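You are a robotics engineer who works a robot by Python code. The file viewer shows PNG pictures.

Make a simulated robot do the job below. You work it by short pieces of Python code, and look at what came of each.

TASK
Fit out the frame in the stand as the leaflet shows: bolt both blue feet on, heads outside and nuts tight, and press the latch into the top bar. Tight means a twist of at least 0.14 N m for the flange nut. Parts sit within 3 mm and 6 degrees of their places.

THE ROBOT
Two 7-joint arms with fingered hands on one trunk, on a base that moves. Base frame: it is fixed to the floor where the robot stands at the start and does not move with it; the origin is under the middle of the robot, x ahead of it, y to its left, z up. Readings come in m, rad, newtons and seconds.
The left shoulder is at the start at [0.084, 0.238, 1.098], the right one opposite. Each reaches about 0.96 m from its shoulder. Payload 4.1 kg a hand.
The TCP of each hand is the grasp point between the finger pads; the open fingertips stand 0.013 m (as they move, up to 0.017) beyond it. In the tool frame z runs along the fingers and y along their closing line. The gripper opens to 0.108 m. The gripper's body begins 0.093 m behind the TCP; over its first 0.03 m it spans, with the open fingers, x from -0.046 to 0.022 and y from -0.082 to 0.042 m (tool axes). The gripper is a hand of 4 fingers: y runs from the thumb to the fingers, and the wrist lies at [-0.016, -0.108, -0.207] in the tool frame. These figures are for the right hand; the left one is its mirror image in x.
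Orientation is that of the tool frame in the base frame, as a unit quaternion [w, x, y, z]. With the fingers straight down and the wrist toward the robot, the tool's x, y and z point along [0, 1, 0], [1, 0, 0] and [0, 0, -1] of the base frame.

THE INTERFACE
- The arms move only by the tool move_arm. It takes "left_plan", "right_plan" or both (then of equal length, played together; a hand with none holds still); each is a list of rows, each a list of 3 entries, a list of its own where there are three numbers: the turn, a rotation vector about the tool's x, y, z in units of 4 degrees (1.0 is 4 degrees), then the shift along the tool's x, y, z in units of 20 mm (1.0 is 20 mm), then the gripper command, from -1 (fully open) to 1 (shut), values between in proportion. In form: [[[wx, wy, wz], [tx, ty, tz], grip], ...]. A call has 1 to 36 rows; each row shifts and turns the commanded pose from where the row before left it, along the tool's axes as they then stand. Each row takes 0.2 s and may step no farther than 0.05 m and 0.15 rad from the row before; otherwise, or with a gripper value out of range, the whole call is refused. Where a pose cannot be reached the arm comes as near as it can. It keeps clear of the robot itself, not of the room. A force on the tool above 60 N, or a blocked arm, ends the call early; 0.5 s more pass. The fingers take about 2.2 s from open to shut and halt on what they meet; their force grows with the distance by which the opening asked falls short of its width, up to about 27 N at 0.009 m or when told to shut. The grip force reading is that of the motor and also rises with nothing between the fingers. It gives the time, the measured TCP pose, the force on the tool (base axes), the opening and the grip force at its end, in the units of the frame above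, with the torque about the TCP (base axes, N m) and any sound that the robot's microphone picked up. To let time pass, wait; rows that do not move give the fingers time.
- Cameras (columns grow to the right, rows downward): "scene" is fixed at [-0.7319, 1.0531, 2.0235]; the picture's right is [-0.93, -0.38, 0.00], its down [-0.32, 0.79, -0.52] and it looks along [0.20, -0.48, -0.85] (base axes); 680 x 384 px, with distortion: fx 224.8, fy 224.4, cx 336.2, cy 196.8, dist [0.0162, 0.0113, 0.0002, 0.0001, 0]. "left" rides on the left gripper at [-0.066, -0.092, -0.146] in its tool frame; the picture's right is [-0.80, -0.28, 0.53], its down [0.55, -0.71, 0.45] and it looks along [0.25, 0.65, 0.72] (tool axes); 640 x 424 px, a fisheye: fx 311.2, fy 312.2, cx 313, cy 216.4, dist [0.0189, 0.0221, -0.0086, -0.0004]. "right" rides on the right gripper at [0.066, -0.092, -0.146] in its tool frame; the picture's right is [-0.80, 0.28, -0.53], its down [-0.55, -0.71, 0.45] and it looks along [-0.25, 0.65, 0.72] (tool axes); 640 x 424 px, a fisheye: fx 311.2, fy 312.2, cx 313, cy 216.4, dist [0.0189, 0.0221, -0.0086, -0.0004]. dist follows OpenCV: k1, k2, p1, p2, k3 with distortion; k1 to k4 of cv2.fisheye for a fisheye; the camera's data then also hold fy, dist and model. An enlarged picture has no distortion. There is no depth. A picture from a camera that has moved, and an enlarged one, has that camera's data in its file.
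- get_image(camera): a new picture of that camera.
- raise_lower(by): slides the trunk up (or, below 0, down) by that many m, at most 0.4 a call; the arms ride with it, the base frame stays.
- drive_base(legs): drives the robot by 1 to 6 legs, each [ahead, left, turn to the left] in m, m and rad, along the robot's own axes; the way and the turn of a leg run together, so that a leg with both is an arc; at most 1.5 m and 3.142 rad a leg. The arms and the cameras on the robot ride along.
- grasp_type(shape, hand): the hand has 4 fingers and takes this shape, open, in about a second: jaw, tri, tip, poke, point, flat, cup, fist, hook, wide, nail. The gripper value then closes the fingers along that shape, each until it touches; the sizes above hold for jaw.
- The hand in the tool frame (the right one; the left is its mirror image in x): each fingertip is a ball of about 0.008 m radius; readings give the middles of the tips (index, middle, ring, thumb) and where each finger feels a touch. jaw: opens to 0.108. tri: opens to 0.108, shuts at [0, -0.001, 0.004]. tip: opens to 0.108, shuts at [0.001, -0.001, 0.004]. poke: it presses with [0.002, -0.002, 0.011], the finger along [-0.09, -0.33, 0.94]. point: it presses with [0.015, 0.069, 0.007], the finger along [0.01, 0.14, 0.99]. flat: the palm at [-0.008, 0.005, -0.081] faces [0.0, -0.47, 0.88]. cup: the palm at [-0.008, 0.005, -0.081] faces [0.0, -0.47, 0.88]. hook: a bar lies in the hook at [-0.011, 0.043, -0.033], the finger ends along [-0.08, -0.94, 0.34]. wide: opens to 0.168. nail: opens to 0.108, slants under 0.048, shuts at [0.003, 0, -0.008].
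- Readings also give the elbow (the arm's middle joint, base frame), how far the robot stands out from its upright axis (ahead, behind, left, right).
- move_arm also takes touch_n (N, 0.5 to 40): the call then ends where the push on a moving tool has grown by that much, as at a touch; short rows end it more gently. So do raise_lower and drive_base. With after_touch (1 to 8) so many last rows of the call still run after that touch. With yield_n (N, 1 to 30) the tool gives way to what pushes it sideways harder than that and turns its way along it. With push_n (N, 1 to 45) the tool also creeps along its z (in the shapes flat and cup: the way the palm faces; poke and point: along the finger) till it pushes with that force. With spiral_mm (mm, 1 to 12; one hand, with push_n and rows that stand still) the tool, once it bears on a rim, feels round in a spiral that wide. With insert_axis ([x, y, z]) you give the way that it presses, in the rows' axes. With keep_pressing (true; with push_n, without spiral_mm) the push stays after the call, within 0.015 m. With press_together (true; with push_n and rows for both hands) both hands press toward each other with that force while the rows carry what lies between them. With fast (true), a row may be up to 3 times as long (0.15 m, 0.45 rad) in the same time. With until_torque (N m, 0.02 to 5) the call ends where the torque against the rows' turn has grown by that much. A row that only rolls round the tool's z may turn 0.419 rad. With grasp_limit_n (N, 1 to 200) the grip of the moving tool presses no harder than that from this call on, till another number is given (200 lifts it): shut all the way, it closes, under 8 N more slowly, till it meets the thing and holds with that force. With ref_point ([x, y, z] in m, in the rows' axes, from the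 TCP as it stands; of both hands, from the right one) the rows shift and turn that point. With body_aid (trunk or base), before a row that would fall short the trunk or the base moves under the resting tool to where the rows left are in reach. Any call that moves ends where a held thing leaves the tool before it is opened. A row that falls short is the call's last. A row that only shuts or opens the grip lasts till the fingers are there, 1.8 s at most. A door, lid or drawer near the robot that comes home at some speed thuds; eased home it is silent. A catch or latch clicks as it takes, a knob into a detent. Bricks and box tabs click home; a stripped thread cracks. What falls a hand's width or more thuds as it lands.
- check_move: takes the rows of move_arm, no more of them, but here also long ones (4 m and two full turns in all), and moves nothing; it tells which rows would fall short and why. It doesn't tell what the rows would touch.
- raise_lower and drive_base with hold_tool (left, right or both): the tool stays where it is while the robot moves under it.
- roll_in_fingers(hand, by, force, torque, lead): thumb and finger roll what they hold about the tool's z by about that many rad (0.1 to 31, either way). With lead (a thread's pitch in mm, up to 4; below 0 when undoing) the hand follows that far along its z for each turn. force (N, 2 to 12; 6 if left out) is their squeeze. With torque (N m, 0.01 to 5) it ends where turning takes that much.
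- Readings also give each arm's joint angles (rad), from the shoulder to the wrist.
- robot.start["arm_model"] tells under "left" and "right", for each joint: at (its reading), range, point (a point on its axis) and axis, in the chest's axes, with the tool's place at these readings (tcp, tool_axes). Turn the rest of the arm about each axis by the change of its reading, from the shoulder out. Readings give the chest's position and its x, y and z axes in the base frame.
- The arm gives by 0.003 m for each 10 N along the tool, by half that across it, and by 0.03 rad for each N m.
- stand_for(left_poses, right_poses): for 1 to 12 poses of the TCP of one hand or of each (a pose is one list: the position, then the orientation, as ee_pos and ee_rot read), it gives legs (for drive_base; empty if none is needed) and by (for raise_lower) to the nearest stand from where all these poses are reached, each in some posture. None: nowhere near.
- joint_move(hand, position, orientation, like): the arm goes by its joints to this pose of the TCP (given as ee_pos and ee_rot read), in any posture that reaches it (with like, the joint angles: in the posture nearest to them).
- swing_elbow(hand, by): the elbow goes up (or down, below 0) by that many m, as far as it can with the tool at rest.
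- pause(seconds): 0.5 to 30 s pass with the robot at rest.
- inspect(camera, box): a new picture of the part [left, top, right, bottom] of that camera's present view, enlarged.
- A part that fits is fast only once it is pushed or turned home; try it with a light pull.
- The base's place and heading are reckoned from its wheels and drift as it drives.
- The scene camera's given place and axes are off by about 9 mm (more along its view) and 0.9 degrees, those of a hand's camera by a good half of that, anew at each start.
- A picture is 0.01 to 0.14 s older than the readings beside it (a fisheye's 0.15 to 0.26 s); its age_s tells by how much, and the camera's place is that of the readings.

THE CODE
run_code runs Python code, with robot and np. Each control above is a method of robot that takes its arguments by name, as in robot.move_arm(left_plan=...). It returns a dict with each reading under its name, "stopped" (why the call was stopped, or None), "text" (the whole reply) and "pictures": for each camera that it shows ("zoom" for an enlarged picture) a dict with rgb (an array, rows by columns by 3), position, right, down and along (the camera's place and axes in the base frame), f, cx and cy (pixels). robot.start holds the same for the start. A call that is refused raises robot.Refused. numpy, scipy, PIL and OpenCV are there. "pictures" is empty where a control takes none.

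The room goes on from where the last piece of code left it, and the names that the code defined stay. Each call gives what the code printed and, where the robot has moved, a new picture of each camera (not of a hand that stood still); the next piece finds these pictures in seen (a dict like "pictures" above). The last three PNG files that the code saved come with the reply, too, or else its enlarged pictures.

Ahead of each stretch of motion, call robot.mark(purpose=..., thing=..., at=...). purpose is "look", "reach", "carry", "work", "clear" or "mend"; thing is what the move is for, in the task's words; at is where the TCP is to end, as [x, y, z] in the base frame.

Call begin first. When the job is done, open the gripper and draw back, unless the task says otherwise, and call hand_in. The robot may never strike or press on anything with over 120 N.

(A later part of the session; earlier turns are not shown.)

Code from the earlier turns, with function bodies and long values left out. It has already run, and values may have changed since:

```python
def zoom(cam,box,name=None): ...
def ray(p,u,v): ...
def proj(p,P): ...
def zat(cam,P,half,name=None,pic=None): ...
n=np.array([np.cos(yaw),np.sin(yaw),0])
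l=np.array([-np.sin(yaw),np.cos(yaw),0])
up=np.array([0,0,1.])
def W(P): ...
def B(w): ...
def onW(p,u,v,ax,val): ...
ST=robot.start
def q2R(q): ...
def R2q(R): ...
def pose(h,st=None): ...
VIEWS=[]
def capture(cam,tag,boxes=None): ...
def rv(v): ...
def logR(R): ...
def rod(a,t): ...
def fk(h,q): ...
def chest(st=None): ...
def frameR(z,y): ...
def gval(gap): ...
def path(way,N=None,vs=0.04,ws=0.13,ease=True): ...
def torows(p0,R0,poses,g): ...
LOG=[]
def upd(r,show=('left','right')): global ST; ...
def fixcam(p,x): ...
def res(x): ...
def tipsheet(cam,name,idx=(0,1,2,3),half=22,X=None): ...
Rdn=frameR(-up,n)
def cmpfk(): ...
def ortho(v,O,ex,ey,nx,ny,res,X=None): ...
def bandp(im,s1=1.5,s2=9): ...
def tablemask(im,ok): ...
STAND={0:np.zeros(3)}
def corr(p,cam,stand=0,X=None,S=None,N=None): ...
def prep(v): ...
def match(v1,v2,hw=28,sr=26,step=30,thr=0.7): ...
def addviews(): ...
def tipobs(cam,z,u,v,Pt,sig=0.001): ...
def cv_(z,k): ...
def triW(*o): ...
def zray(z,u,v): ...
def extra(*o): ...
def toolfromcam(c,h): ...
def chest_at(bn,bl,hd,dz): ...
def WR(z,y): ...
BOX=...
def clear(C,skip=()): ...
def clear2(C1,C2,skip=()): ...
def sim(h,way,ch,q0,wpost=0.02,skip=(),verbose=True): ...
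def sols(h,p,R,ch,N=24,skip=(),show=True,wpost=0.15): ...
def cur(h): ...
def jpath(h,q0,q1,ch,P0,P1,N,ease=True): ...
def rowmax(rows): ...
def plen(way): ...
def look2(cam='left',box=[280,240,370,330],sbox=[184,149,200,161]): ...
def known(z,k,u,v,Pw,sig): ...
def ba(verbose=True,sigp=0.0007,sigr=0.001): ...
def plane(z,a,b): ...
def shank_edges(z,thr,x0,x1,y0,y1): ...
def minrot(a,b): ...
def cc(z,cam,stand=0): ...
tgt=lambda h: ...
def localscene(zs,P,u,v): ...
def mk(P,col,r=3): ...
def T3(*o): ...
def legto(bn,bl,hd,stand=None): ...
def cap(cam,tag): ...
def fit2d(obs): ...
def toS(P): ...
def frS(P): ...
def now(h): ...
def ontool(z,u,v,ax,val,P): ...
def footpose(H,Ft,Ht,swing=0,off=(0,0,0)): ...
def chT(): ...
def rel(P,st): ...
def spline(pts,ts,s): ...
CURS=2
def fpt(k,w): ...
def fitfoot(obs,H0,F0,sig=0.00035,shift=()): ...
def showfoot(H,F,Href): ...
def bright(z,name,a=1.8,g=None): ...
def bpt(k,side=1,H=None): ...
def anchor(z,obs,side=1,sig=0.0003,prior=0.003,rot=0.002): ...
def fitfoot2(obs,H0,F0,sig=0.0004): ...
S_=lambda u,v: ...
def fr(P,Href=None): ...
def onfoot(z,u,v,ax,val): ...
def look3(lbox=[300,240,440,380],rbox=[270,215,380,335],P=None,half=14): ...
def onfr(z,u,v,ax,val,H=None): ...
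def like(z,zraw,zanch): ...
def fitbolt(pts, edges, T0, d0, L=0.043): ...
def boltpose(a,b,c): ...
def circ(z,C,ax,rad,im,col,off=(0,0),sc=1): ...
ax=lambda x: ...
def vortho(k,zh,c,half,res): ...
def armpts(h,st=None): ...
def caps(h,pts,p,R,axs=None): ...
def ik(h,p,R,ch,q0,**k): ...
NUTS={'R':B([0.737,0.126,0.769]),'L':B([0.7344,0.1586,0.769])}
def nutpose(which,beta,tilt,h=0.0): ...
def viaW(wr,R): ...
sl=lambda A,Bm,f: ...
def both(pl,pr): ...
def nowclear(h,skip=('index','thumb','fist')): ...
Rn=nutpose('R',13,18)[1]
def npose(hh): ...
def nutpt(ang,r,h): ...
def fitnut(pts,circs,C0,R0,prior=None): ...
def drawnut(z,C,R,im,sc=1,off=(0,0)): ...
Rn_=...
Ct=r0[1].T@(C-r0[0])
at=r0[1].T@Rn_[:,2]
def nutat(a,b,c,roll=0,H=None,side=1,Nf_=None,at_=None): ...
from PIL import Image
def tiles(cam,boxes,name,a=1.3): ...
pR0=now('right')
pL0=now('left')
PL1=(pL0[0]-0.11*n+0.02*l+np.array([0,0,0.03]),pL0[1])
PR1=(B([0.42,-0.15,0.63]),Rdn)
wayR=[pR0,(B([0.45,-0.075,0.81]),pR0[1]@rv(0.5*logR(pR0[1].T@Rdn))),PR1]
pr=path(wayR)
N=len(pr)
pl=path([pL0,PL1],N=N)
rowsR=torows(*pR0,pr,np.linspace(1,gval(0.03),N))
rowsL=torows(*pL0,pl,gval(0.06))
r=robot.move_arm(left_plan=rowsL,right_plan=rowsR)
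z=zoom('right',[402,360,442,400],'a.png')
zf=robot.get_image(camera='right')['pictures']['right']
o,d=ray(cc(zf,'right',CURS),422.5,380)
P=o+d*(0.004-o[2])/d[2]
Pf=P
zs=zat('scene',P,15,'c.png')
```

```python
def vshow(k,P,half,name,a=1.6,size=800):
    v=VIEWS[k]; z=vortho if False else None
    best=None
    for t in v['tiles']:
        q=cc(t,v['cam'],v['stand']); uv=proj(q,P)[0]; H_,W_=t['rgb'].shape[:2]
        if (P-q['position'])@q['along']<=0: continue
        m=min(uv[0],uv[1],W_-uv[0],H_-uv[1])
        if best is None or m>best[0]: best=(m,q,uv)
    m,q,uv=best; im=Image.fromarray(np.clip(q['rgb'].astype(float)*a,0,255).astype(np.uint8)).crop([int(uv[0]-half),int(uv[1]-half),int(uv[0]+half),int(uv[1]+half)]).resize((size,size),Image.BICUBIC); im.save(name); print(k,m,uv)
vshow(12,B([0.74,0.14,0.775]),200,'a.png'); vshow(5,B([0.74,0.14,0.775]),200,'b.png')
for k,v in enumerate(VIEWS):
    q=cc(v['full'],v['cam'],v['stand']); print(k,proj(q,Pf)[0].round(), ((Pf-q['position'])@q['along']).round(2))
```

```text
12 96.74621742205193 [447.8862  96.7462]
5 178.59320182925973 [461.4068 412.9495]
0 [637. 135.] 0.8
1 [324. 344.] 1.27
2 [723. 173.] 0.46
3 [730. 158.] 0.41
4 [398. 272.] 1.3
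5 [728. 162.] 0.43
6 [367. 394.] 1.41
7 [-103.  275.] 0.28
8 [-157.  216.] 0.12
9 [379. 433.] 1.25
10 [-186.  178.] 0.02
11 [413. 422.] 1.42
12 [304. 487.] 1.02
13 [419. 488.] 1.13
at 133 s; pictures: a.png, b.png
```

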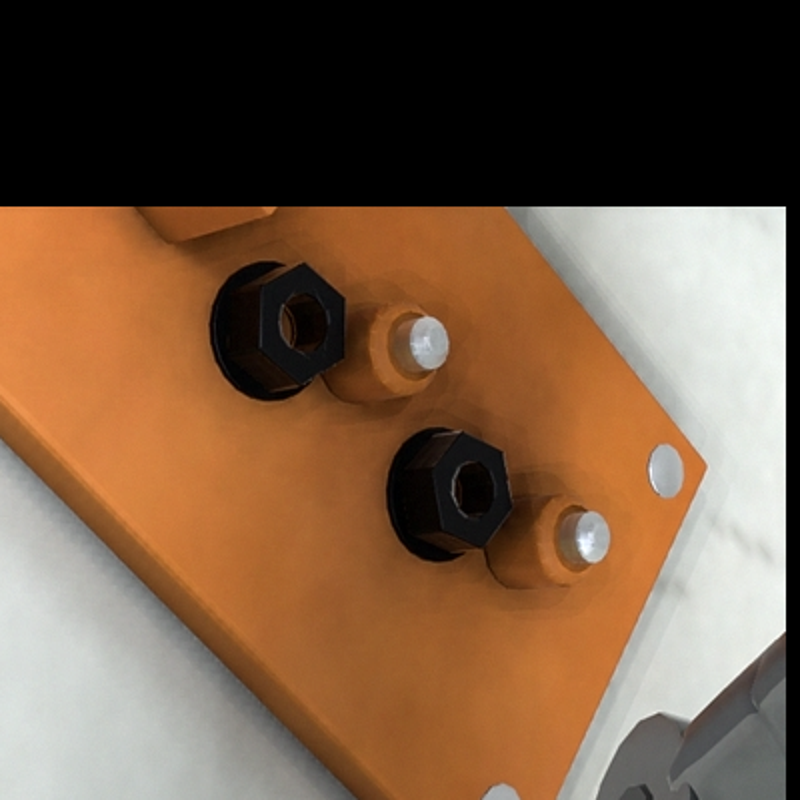

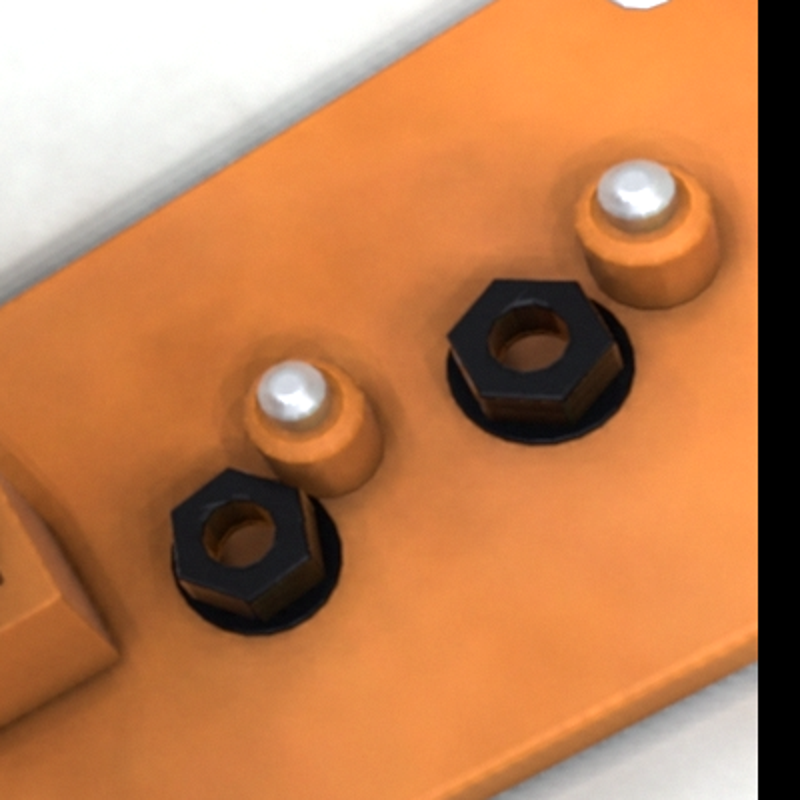

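```python
k=cap('right','floor look'); print(k)
z=zoom('right',[340,310,470,424],'a.png'); bright(z,'a.png',1.8); zA=cc(z,'right',CURS)
z=zoom('right',[412,370,432,390],'b.png'); bright(z,'b.png',1.0,0.5); zB=cc(z,'right',CURS)
for kk in (1,4): vshow(kk,Pf,60,'c%d.png'%kk,1.6,400)
Image.fromarray(np.hstack([np.array(Image.open('c1.png')),np.array(Image.open('c4.png'))])).save('c.png')
```

```text
14
1 46.38971242876178 [ 46.3897 266.5436]
4 111.06147792132424 [292.6539 528.9385]
at 133 s; pictures: c1.png, c4.png, c.png
```

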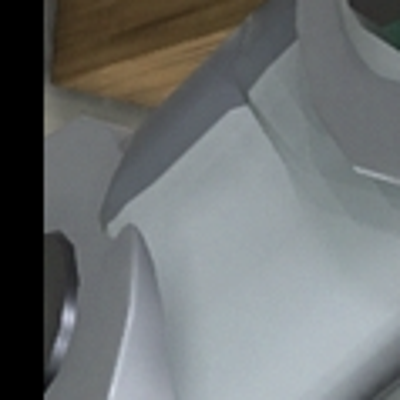

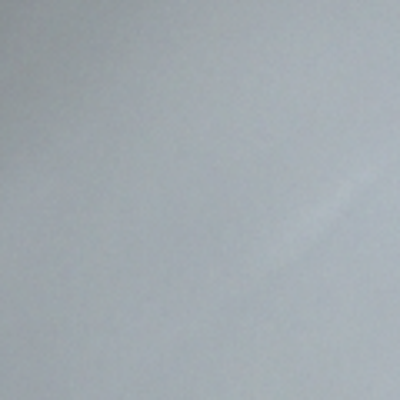

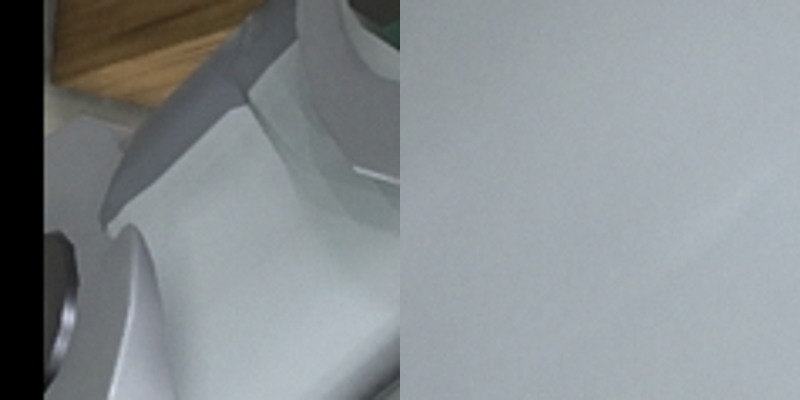

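View a.png

```text
The path a.png is not an absolute path, it should start with `/`. Maybe you meant /a.png?
```

```python
bright(zA,'a.png',1.8); 
im=zB['rgb'].astype(float)/255; im=np.clip(im*2.2,0,1)**0.6
Image.fromarray((im*255).astype(np.uint8)).crop([220,220,440,440]).resize((880,880),Image.BICUBIC).save('b.png')
print(zB['rgb'].shape, zB['f'])
```

```text
(640, 640, 3) 2387.5
at 133 s; pictures: a.png, b.png
```

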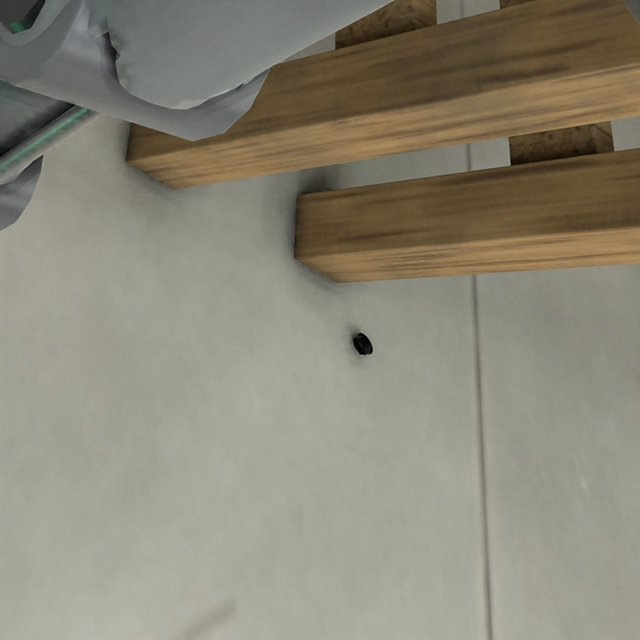

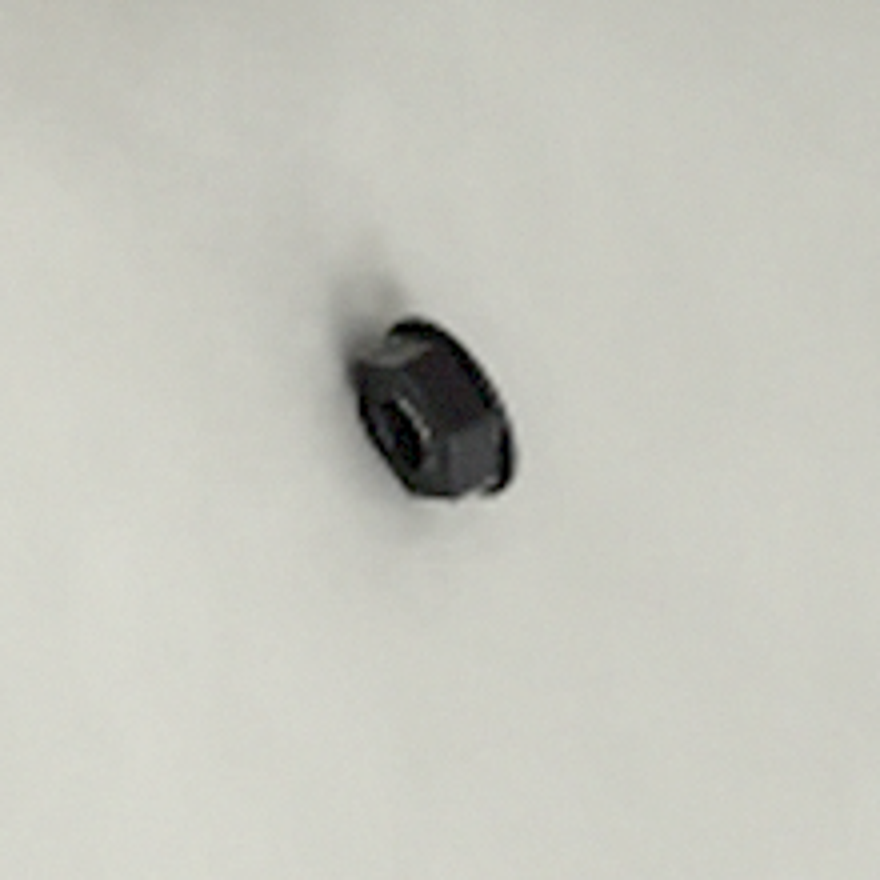

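```python
def sidenut(nn,ll,az,al=15.5):
    F=np.cos(np.radians(az))*n+np.sin(np.radians(az))*l; a=np.radians(al)
    zz=np.cos(a)*F+np.sin(a)*up; yy=np.sin(a)*F-np.cos(a)*up
    return B([nn,ll,0.00643*np.cos(a)]),np.stack([np.cross(yy,zz),yy,zz],1)
def onfloor(z,u,v,h=0):
    o,d=ray(z,u,v); return W(o+d*(h-o[2])/d[2])
print('legs',[onfloor(zA,*p).round(3) for p in [(294,257),(298,195),(336,282),(127,162),(175,188)]])
c2=lambda u,v:(220+(u+0.5)/4-0.5,220+(v+0.5)/4-0.5)
def f(x):
    C,R=sidenut(*x); r=[]
    o,d=ray(zB,*c2(400,430)); X=C-o; r+=list((X-d*(X@d))/0.0003)
    pf=proj(zB,[C+R@nutpt(a,0.0082,0.0064) for a in np.linspace(0,360,361)])
    for p in [(412,318),(447,335),(487,380),(510,425),(516,462),(502,491)]:
        r.append(np.linalg.norm(pf-np.array(c2(*p)),axis=1).min()/0.5)
    return r
from scipy.optimize import minimize
best=min((minimize(lambda x:np.sum(np.square(f([x[0]*1e-3,x[1]*1e-3,x[2]]))),[649,-977,a0],method='Nelder-Mead',options=dict(initial_simplex=np.array([649,-977,a0])+np.vstack([np.zeros(3),np.diag([3,3,10])]))) for a0 in (-100,-60,-20)),key=lambda s:s.fun)
print(best.x,best.fun)
NS=(best.x[0]*1e-3,best.x[1]*1e-3,best.x[2]); C,R=sidenut(*NS)
I=np.array(Image.open('b.png')).copy(); drawnut(zB,C,R,I,4,np.array([220,220])); Image.fromarray(I).save('b.png')
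```

```text
legs [array([ 0.688, -0.899, -0.   ]), array([ 0.742, -0.9  ,  0.   ]), array([ 0.687, -0.951,  0.   ]), array([ 0.689, -0.705,  0.   ]), array([ 0.69 , -0.759,  0.   ])]
[ 643.9541 -973.8693  -49.7181] 7.231050592094169
at 133 s; pictures: b.png
```

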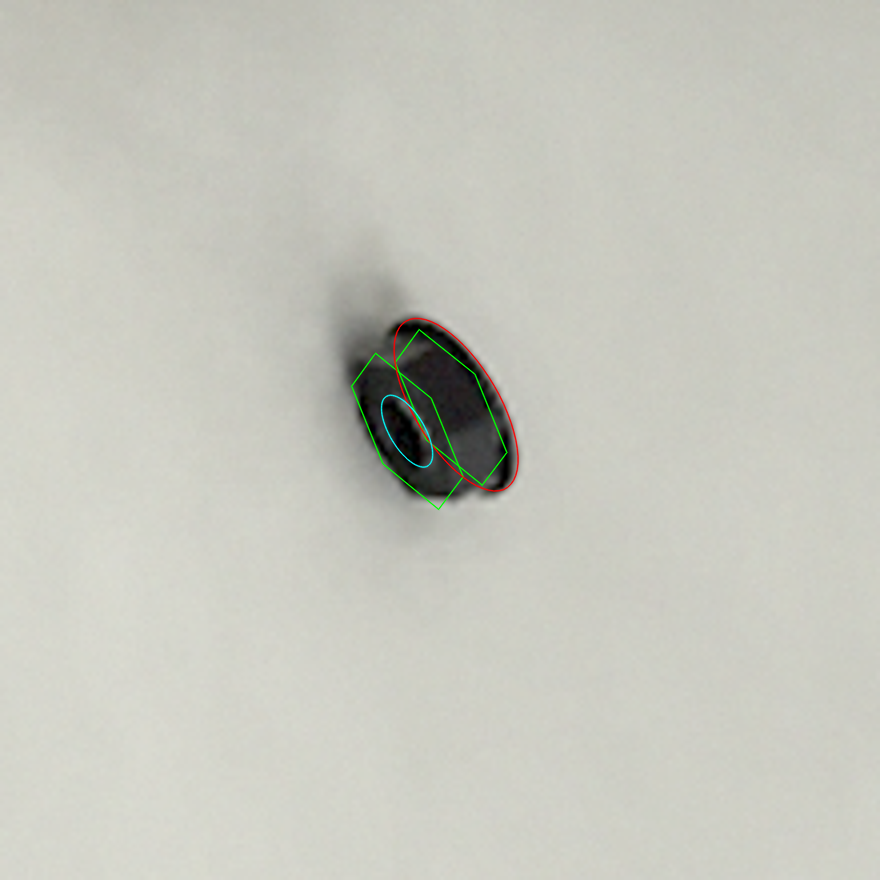

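```python
print(STAND, CURS)
BOX['tleg1']=([0.688,-0.76,0],[0.745,-0.704,0.7]); BOX['tleg2']=([0.686,-0.952,0],[0.743,-0.898,0.7]); BOX['floor']=([-1,-3,-0.1],[2,2,0.0]); BOX['stray']=([0.32,-0.06,0],[0.42,0.04,0.03])
BOX['standR']=([0.59,-0.46,0],[0.68,-0.40,0.7]); BOX['standL']=([0.59,0.0,0],[0.68,0.06,0.7])
def sidegrip(NS,tilt,h=0.0,ax=0.0045):
    C,R=sidenut(*NS); F=np.cos(np.radians(NS[2]))*n+np.sin(np.radians(NS[2]))*l; y=np.cross(up,F)
    zz=-np.cos(np.radians(tilt))*up+np.sin(np.radians(tilt))*F; Rt=frameR(zz,y)
    c=C+R[:,2]*(0.0068-ax); c[2]=0.0082+h
    return c-Rt@np.array([0,0,0.0035]),Rt
ch0=chT()
for (bn,bl,hd,dz) in [(0.0,-0.77,15,-0.4),(0.02,-0.8,15,-0.4),(0.03,-0.85,20,-0.4),(-0.05,-0.75,0,-0.55)]:
    ch=chest_at(bn,bl,hd,dz); print('stand',bn,bl,hd,dz)
    mv=lambda P:(ch[0]+ch[1]@ch0[1].T@(P[0]-ch0[0]),ch[1]@ch0[1].T@P[1])
    PRs=mv(now('right')); PLs=mv(now('left')); print(W(PRs[0]),W(PLs[0]))
    q,e,pts=ik('left',*PLs,ch,np.array(ST['left_joint angles']),it=10); print('left clear',clear(caps('left',pts,*PLs)))
    q,_=sim('right',[PRs,sidegrip(NS,35,0.05),sidegrip(NS,35)],ch,ST['right_joint angles'],wpost=0,skip=('index','thumb'))
    Pq=sidegrip(NS,-40,0.005); Pq=(Pq[0]-0.08*n+0.05*l,Pq[1])
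    q,_=sim('right',[sidegrip(NS,35),Pq],ch,q,wpost=0,skip=('index','thumb'))
```

```text
{0: array([0., 0., 0.]), 1: array([-0.0003, -0.0006, -0.0015]), 2: array([-0.0011,  0.0009, -0.0028])} 2
stand 0.0 -0.77 15 -0.4
[ 0.5269 -0.9062  0.2341] [ 0.4752 -0.465   0.6024]
left clear (np.float64(0.093), 'index', 'standR')
right err 0.000 margin 0.39 q [ 0.16  0.54 -0.83  1.12 -0.62 -0.54  0.84] elbow [ 0.26 -1.13  0.36] (np.float64(0.01), 'fist', 'tleg2', [0.64, -0.97, 0.04])
right err 0.000 margin 0.47 q [ 0.68  0.71 -2.1   0.82  0.79  0.8   1.29] elbow [ 0.41 -1.12  0.46] (np.float64(0.013), 'fist', 'tleg2', [0.64, -0.97, 0.01])
stand 0.02 -0.8 15 -0.4
[ 0.5469 -0.9362  0.2341] [ 0.4952 -0.495   0.6024]
left clear (np.float64(0.073), 'index', 'standR')
right err 0.000 margin 0.39 q [ 0.16  0.53 -0.89  1.17 -0.62 -0.63  0.86] elbow [ 0.28 -1.15  0.36] (np.float64(0.01), 'fist', 'tleg2', [0.64, -0.97, 0.04])
right err 0.000 margin 0.54 q [ 0.68  0.74 -2.02  0.99  0.8   0.67  1.19] elbow [ 0.43 -1.16  0.47] (np.float64(0.013), 'fist', 'tleg2', [0.64, -0.97, 0.01])
stand 0.03 -0.85 20 -0.4
[ 0.5668 -0.9398  0.2341] [ 0.4768 -0.5047  0.6024]
left clear (np.float64(0.096), 'index', 'standR')
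right err 0.000 margin 0.39 q [ 0.13  0.53 -0.92  1.23 -0.62 -0.75  0.92] elbow [ 0.31 -1.19  0.36] (np.float64(0.01), 'fist', 'tleg2', [0.64, -0.97, 0.04])
right err 0.000 margin 0.78 q [ 0.56  0.81 -1.78  1.14  0.74  0.5   1.13] elbow [ 0.44 -1.21  0.46] (np.float64(0.013), 'fist', 'tleg2', [0.64, -0.97, 0.01])
stand -0.05 -0.75 0 -0.55
[ 0.4237 -1.018   0.0841] [ 0.488  -0.5784  0.4524]
left clear (np.float64(0.073), 'palm', 'standR')
right err 0.000 margin 0.36 q [ 0.51  0.58 -1.03  1.41 -0.08 -0.78  0.42] elbow [ 0.23 -1.16  0.27] (np.float64(0.01), 'fist', 'tleg2', [0.64, -0.97, 0.04])
right err 0.000 margin 0.87 q [ 0.69  0.67 -0.9   1.1   1.99 -0.91 -0.49] elbow [ 0.28 -1.18  0.33] (np.float64(0.013), 'fist', 'tleg2', [0.64, -0.97, 0.01])
at 133 s; pictures: none, as the robot has not moved
```

```python
leg=legto(0.0,-0.80,15); print(leg)
robot.mark(purpose='mend',thing='dropped flange nut (go to it)',at=[float(x) for x in B([0.527,-0.936,0.234])])
r=robot.drive_base(legs=[leg]); upd(r)
CURS=3; STAND[3]=STAND[2].copy()
print(nowclear('left'),nowclear('right'))
```

```text
[-0.07205064692749319, -0.9195976970303853, 0.26317483936856834]
t 138.1 stopped: None
left W [ 0.461  -0.4674  0.9993] F(W) [ 0.2907 -0.0741  0.1   ] T(W) [-0.0122 -0.0072 -0.03  ] gap 0.0602 gf 0.1 elbowW [-0.0032 -0.2634  0.8158] q [0.124, 0.747, -0.086, 2.489, 0.866, -0.791, 1.635]
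right W [ 0.5174 -0.9077  0.6288] F(W) [-0.0285 -0.9215  0.4   ] T(W) [0.0171 0.0266 0.01  ] gap 0.0292 gf 0.1 elbowW [ 0.2143 -1.2238  0.7988] q [-0.009, 0.752, -0.656, 2.21, 0.061, -1.253, 0.932]
(np.float64(0.115), 'palm', 'loopR') (np.float64(0.092), 'palm', 'table2')
at 138 s; pictures: scene, right, left
```

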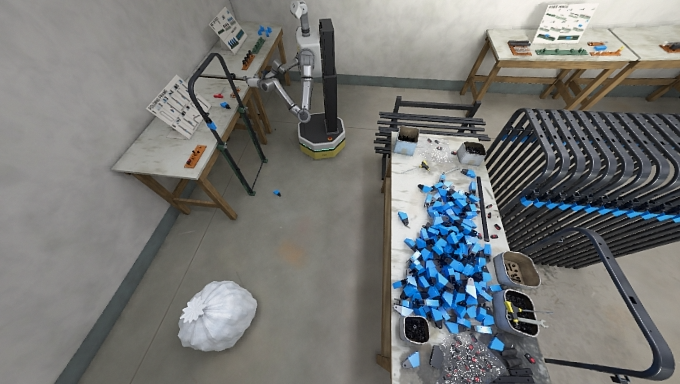

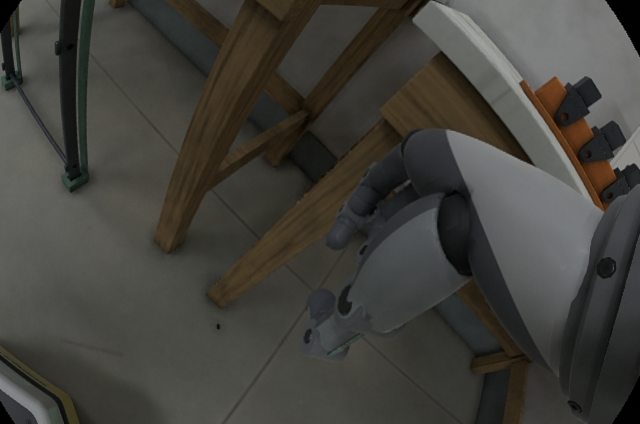

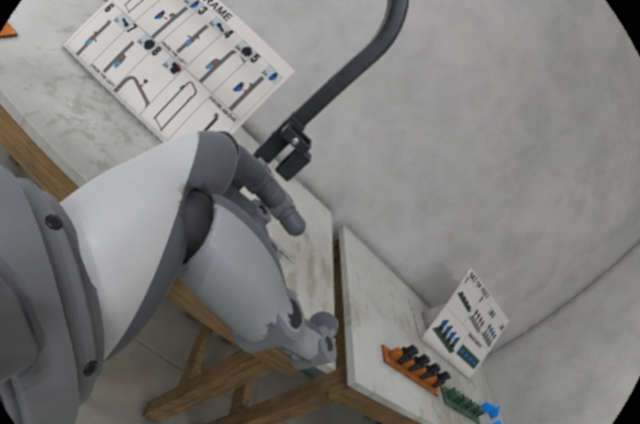

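```python
print(cap('right','S3 high'),cap('left','S3 left'))
z=zoom('right',[190,170,360,340],'a.png'); bright(z,'a.png',2.0); zA=cc(z,'right',CURS)
z=zoom('right',[208,316,228,336],'b.png'); zB2=cc(z,'right',CURS)
def gam(z,name,box,a=2.2,g=0.6,size=880):
    im=np.clip(z['rgb'].astype(float)/255*a,0,1)**g
    I=np.array(Image.fromarray((im*255).astype(np.uint8)).crop(box).resize((size,size),Image.BICUBIC)); Image.fromarray(I).save(name); return I
I=gam(zB2,'b.png',[210,210,430,430])
print(proj(zB2,sidenut(*NS)[0]), ST['robot x, y, heading'], W([*ST['robot x, y, heading'][:2],0]))
```

```text
15 16
[[386.204  366.7751]] [0.1852, -0.7568, 0.527] [-0.0075 -0.7791  0.    ]
at 138 s; pictures: a.png, b.png
```

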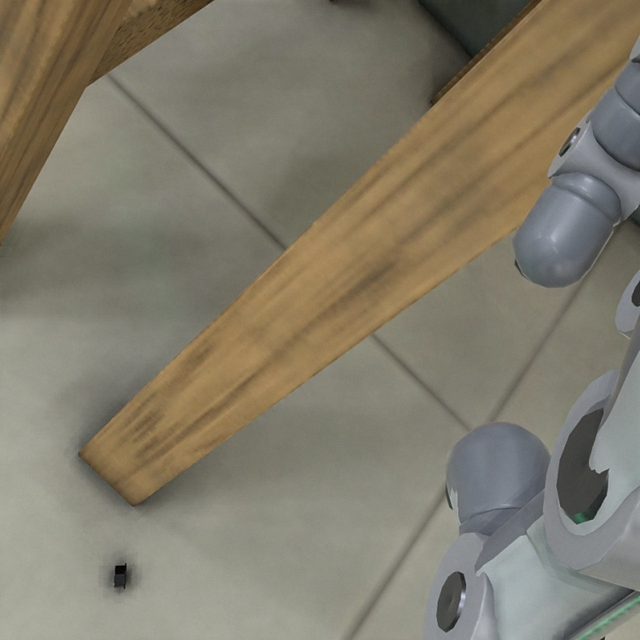

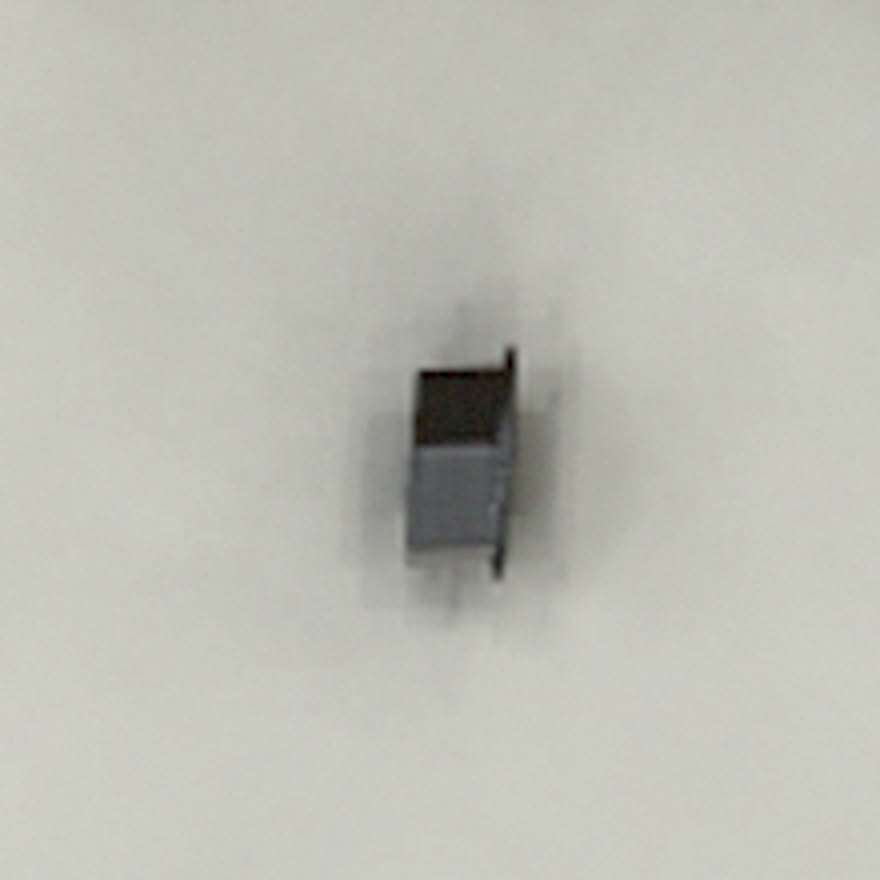

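```python
print('foot',onfloor(zA,135,505),onfloor(zA,79,454))
n0=onfloor(zA,135,505)[0]
for p in [(372,333),(520,228),(285,249),(430,105)]:
    o,d=ray(zA,*p); o=W(o); d=W(d); print((o+d*(n0-o[0])/d[0]).round(3))
print('nut',onfloor(zB2,210+412/4,210+466/4,0.0062))
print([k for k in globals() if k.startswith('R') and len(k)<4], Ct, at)
r=robot.raise_lower(by=-0.4); upd(r)
```

```text
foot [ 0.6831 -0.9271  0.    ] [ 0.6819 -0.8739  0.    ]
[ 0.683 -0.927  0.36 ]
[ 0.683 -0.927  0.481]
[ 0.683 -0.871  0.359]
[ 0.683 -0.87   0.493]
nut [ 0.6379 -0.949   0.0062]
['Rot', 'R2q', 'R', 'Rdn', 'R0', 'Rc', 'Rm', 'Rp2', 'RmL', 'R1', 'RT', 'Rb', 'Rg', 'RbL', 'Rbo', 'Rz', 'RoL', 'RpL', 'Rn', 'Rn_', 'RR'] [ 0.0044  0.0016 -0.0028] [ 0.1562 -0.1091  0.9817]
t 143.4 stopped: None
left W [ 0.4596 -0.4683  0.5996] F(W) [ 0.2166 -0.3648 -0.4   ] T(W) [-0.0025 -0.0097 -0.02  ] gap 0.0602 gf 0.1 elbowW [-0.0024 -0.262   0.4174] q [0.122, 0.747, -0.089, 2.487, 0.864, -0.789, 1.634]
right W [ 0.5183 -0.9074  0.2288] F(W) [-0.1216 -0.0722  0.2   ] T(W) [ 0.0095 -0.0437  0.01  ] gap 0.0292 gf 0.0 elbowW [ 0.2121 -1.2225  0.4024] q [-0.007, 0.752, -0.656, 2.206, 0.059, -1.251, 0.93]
at 143 s; pictures: scene, right, left
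```

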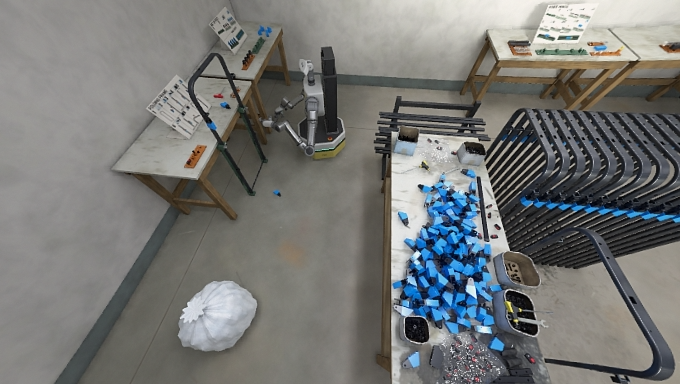

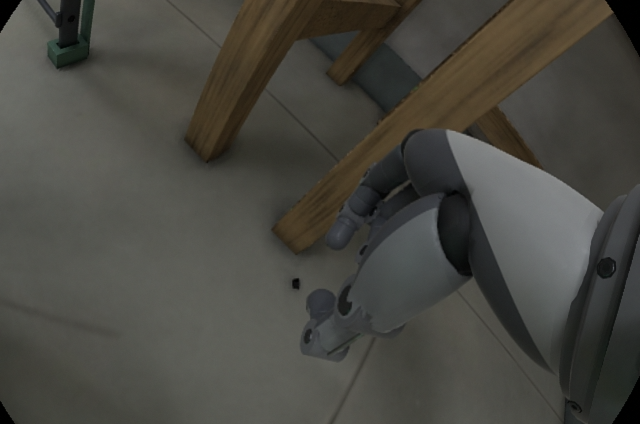

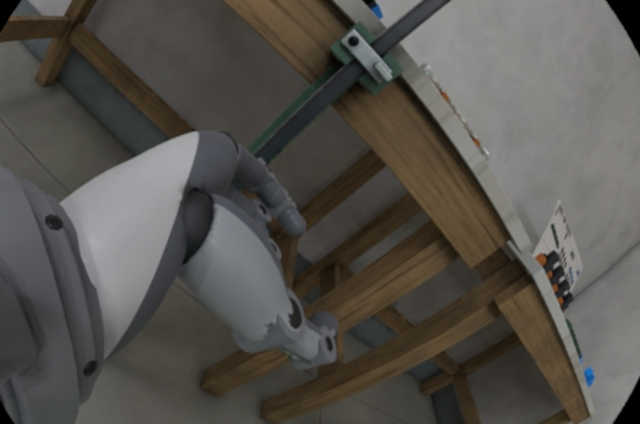

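```python
z=zoom('right',[286,274,306,294],'b.png'); zB3=cc(z,'right',CURS)
I=gam(zB3,'b.png',[210,210,430,430],2.5)
z=zoom('right',[250,200,350,300],'a.png'); bright(z,'a.png',2.0); zA=cc(z,'right',CURS)
```

```text
at 143 s; pictures: b.png, a.png
```

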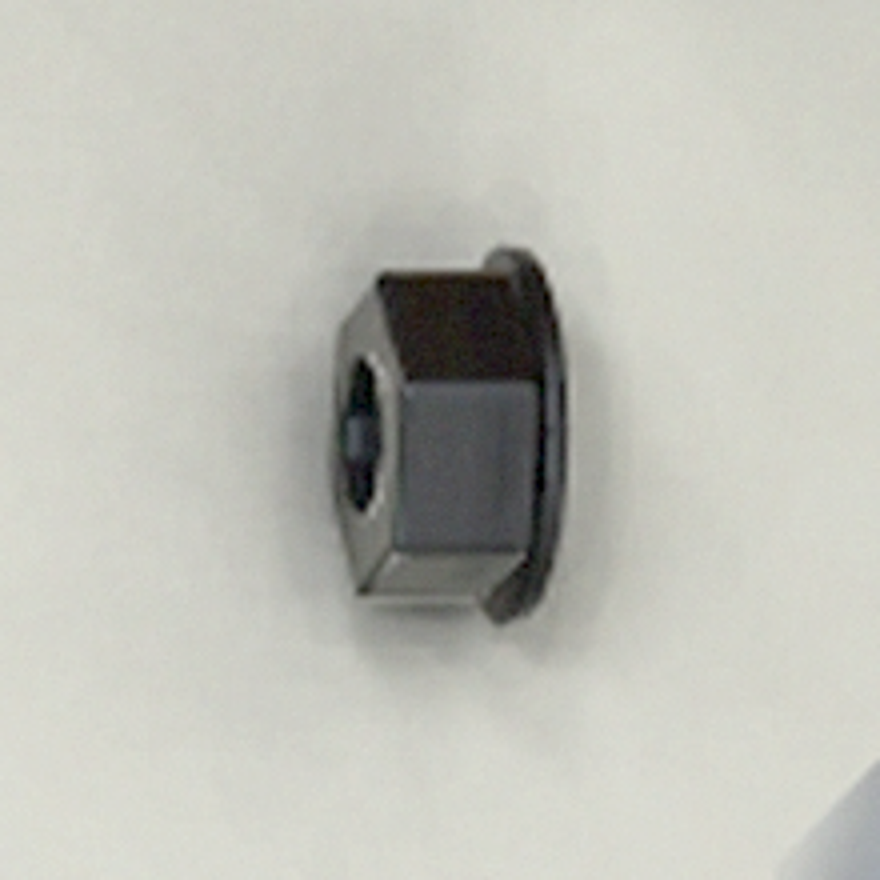

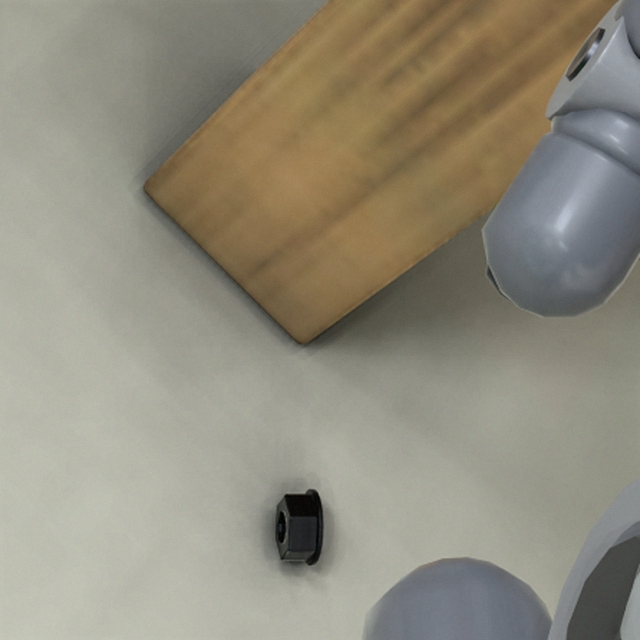

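```python
c3=lambda u,v:(210+(u+0.5)/4-0.5,210+(v+0.5)/4-0.5)
P0=onfloor(zB3,*c3(366,437),0.0062); print(P0)
C0,R0_=sidenut(P0[0],P0[1],-50); R0_=R0_@rod(np.array([0,0,1.]),np.radians(30))
obs=[(380,274),(404,383),(393,551),(356,596),(340,326)]
pts=[]
for u,v in obs:
    pp=proj(zB3,[C0+R0_@nutpt(a,0.00742,0) for a in range(0,360,60)]); k=np.argmin(np.linalg.norm(pp-c3(u,v),axis=1)); pts.append((zB3,*c3(u,v),nutpt(60*k,0.00742,0))); print(k)
ks=[np.degrees(np.arctan2(p[3][1],p[3][0])) for p in pts]
pts+= [(zB3,*c3(539,381),nutpt(ks[1],0.00742,0.006)),(zB3,*c3(528,548),nutpt(ks[2],0.00742,0.006))]
C1,R1_=fitnut(pts,[],C0,R0_)
print(W(C1),'axis',W(R1_[:,2]),'az',np.degrees(np.arctan2(R1_[:,2]@l,R1_[:,2]@n)),'el',np.degrees(np.arcsin(R1_[2,2])))
print('corner heights',[round((R1_@nutpt(a,7.42,0))[2],2) for a in range(0,360,60)])
J=I.copy(); drawnut(zB3,C1,R1_,J,4,np.array([210,210])); Image.fromarray(J).save('b.png')
print('leg',onfloor(zA,303,345),onfloor(zA,145,188))
print('earlier held nut R in tool', Rn, Rn_)
```

```text
[ 0.6373 -0.9466  0.0062]
3
4
5
0
2
res [ 0.   0.6 -0.   0.4 -0.3  0.3  0.6  0.1  0.4 -0.2 -0.7 -0.1  0.2  0.1  0.1 -0.7 -0.1 -0.5 -0.5  0.2 -0.3  0.   0.   0.1 -0.   0.   0. ]
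[ 0.6373 -0.9466  0.0064] axis [ 0.6244 -0.7345  0.2657] az -49.63400921876184 el 15.409938874630788
corner heights [np.float64(-3.47), np.float64(-7.15), np.float64(-3.68), np.float64(3.47), np.float64(7.15), np.float64(3.68)]
leg [ 0.6817 -0.9248  0.    ] [ 0.6815 -0.8709  0.    ]
earlier held nut R in tool [[-0.4362  0.8886  0.1417]
 [ 0.8451  0.4586 -0.2746]
 [-0.309  -0.     -0.9511]] [[ 0.1664  0.9857 -0.027 ]
 [ 0.9681 -0.1685 -0.1852]
 [-0.1871  0.0047 -0.9823]]
at 143 s; pictures: b.png
```

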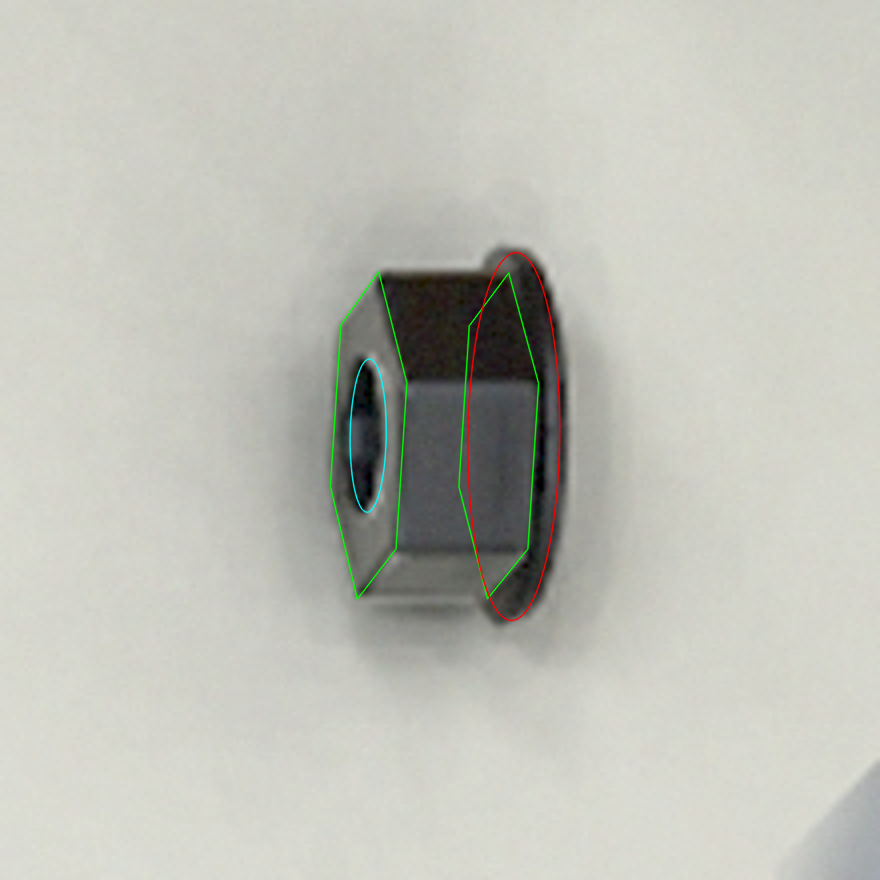

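```python
pv,Rv=toolfromcam(VIEWS[12]['full'],'right')
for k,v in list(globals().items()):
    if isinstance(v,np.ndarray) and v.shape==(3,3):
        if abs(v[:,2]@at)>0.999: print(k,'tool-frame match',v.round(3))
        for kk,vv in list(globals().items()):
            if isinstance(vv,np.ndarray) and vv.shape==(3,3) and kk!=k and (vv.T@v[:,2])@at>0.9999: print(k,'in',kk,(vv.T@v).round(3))
print(NUTS)
import os; print(os.getcwd(), sorted(os.listdir('.'),key=os.path.getmtime)[-25:])
```

```text
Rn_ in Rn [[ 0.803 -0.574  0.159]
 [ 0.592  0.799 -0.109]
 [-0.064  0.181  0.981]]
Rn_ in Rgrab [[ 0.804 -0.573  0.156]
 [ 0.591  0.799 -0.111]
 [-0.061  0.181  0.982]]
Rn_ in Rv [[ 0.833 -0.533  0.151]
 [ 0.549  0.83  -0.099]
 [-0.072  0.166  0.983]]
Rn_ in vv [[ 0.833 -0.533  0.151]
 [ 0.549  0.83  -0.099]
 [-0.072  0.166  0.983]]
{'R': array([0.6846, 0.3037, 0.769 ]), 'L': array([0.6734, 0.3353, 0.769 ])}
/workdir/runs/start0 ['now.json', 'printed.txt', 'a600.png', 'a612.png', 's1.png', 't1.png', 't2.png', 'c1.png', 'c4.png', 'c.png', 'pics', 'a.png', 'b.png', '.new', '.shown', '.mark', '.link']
at 143 s; pictures: none, as the robot has not moved
```

```python
for L_ in LOG:
    for h in ('left','right'):
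        if L_.get(h+'_shape')=='tip' and L_[h+'_finger_gap']<0.06 and L_['t']<70: print(L_['t'],h,L_[h+'_finger_gap'],L_[h+'_grip_force'],L_[h+'_fingertips'])
NS=(0.6373,-0.9466,-49.6)
BOX['tleg1']=([0.682,-0.735,0],[0.74,-0.68,0.7]); BOX['tleg2']=([0.6815,-0.925,0],[0.738,-0.87,0.7])
Pg=sidegrip(NS,40); Ph=(Pg[0]-0.035*Pg[1][:,2],Pg[1]); P0=now('right')
mid=(Ph[0]-0.06*Pg[1][:,2]-0.01*n,Pg[1]@rv(0.25*logR(Pg[1].T@P0[1])))
sim('right',[P0,mid,Ph],chT(),ST['right_joint angles'],wpost=0)
pr=path([P0,mid,Ph],vs=0.03); rowsR=torows(*P0,pr,np.linspace(-0.8,gval(0.027),len(pr)-2).tolist()+[gval(0.027)]*2); print(len(pr),rowmax(rowsR))
print(robot.check_move(right_plan=rowsR)['text'])
```

```text
3.5 left 0.0385 0.1 [[-0.0001, 0.027, 0.004], [0.0099, -0.004, -0.0512], [0.0272, -0.0073, -0.0594], [0.0019, -0.0284, 0.003]]
5.0 left 0.0262 0.1 [[0.0006, 0.0192, 0.0042], [0.0097, -0.0045, -0.0514], [0.0275, -0.008, -0.0607], [0.0015, -0.0195, 0.0027]]
6.7 left 0.0089 15.5 [[-0.0009, 0.0084, 0.0042], [0.0093, -0.0039, -0.0558], [0.0274, -0.0068, -0.065], [-0.0005, -0.0115, 0.0022]]
8.1 left 0.0002 15.6 [[-0.0032, -0.0002, 0.0031], [0.0089, -0.0036, -0.0528], [0.0265, -0.0073, -0.0619], [-0.0016, -0.0097, 0.0034]]
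65.4 right 0.0548 0.1 [[0.0001, 0.0356, 0.0051], [-0.0092, -0.0037, -0.0502], [-0.0275, -0.0083, -0.0601], [-0.0026, -0.0344, 0.0029]]
67.1 right 0.0345 9.6 [[0.0007, 0.0221, 0.0036], [-0.0087, -0.0029, -0.0567], [-0.0261, -0.0073, -0.065], [-0.0022, -0.0286, 0.0028]]
68.8 right 0.0344 9.9 [[0.0007, 0.0221, 0.0036], [-0.0084, -0.0022, -0.0645], [-0.0273, -0.0041, -0.0717], [-0.0022, -0.0286, 0.0028]]
right err 0.000 margin 0.39 q [ 0.22  0.54 -0.98  1.24 -0.61 -0.79  0.86] elbow [ 0.27 -1.13  0.36] (np.float64(0.031), 'fist', 'tleg2', [0.62, -0.93, 0.04])
9 (np.float64(0.10694832663158284), np.float64(0.028630513719580954))
every row is in reach
right fingertips at the last pose, as now bent (base frame): [[0.845, -0.723, 0.042], [0.813, -0.733, 0.082], [0.818, -0.74, 0.1], [0.818, -0.76, 0.044]]
at 143 s; pictures: scene
```

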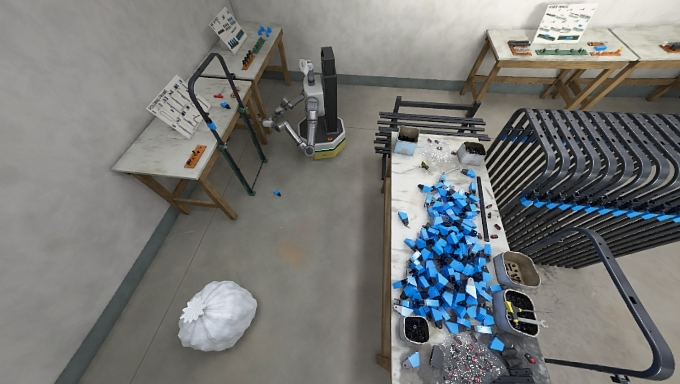

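```python
TIPC=np.array([-0.0002,-0.0008,0.0034]); TIPD=np.array([0.0006,0.029,0.0017]); TIPD/=np.linalg.norm(TIPD)
def sidegrip(NS,tilt,h=0.0,ax=0.0045):
    C,R=sidenut(*NS); F=np.cos(np.radians(NS[2]))*n+np.sin(np.radians(NS[2]))*l; y=np.cross(up,F)
    zz=-np.cos(np.radians(tilt))*up+np.sin(np.radians(tilt))*F; Rt=frameR(zz,y)@minrot(TIPD,[0,1,0])
    c=C+R[:,2]*(0.0068-ax); c[2]=0.0082+h
    return c-Rt@TIPC,Rt
Pg=sidegrip(NS,40); Ph=(Pg[0]-0.03*Pg[1][:,2],Pg[1])
mid=(Ph[0]-0.06*Pg[1][:,2]-0.01*n,Pg[1]@rv(0.25*logR(Pg[1].T@P0[1])))
robot.mark(purpose='mend',thing='dropped flange nut (reach for it)',at=[float(x) for x in Pg[0]])
r=robot.grasp_type(shape='tip',hand='right'); upd(r,show=())
P0=now('right'); pr=path([P0,mid,Ph],vs=0.03); rowsR=torows(*P0,pr,np.linspace(-0.7,gval(0.025),len(pr)-1).tolist()+[gval(0.025)])
r=robot.move_arm(right_plan=rowsR); upd(r,show=('right',)); print(ST['right_fingertips'])
P=now('right'); print((P[0]-Ph[0])*1000, np.degrees(logR(Ph[1].T@P[1])))
Cn=sidenut(*NS)[0]
z=zat('right',Cn,55,'a.png'); zA=cc(z,'right',CURS); J=gam(zA,'a.png',[0,0,640,640],2.2,0.7,960); drawnut(zA,C1,R1_,J,1.5); 
for i in (0,3):
    c=P[0]+P[1]@np.array(ST['right_fingertips'][i]); d=c-zA['position']; circ(zA,c,d/np.linalg.norm(d),0.008,J,(255,255,0),(0,0),1.5)
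Image.fromarray(J).save('a.png')
```

```text
t 144.3 stopped: None
t 146.7 stopped: None
right W [ 0.6269 -0.9317  0.0341] F(W) [-0.5586 -0.1672 -0.1   ] T(W) [0.0122 0.0072 0.02  ] gap 0.0286 gf 1.3 elbowW [ 0.2584 -1.1318  0.3611] q [0.176, 0.539, -0.925, 1.215, -0.744, -0.703, 0.941]
  > right joints allow a turn about the tool's z of: [1.222, -3.142]
[[-0.0003, 0.0192, 0.0036], [-0.0083, -0.0037, -0.0503], [-0.0273, -0.0066, -0.0598], [-0.0013, -0.0209, 0.0026]]
[-1.1107  0.2566  0.9041] [-0.1231  0.1219 -0.2849]
at 147 s; pictures: scene, right, a.png
```

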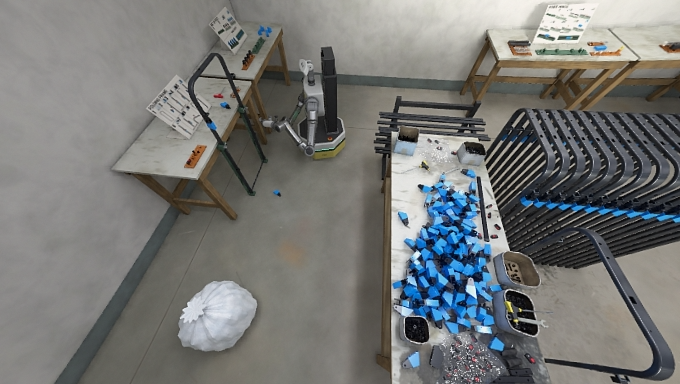

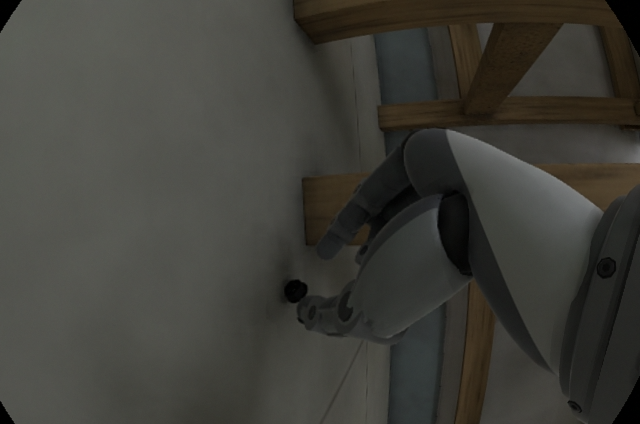

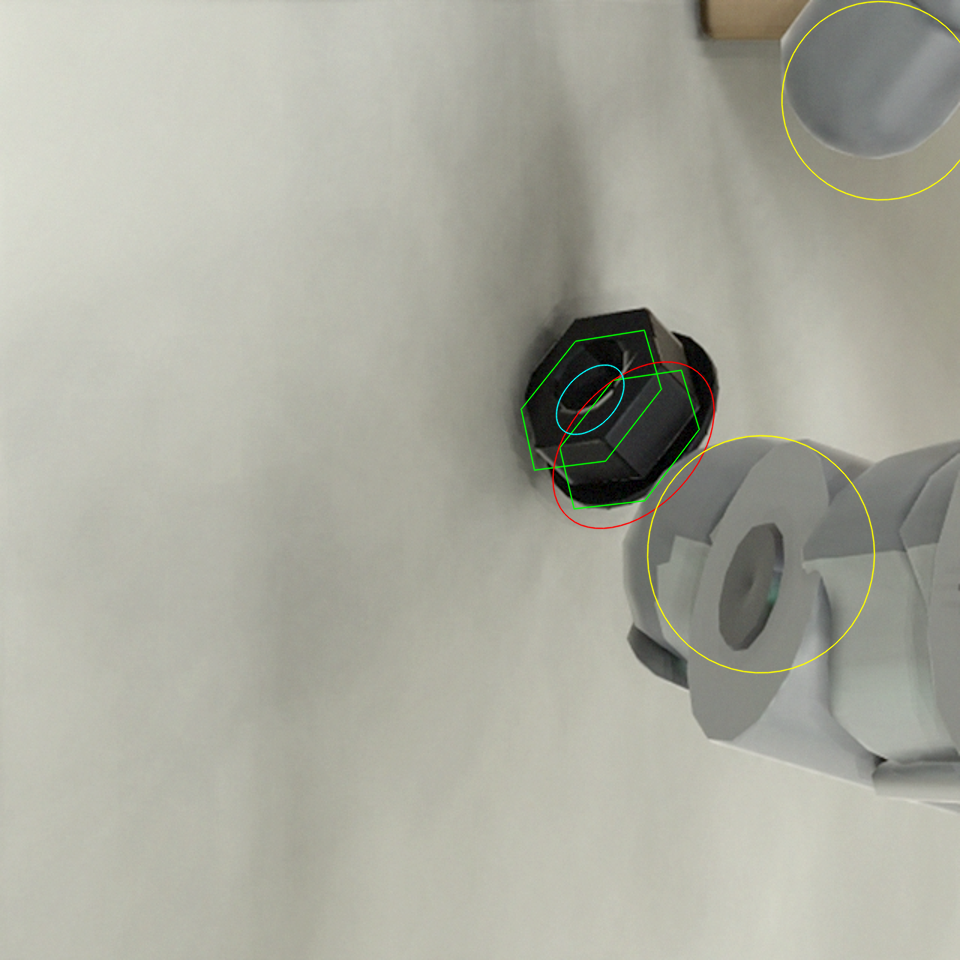

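```python
z=zoom('right',[275,270,315,310],'a.png'); zA=cc(z,'right',CURS); J=gam(zA,'a.png',[120,120,520,520],2.8,0.55,1000)
z=zoom('right',[275,220,385,330],'b.png'); zB=cc(z,'right',CURS); J=gam(zB,'b.png',[0,0,640,640],2.0,0.8,960)
```

```text
at 147 s; pictures: a.png, b.png
```

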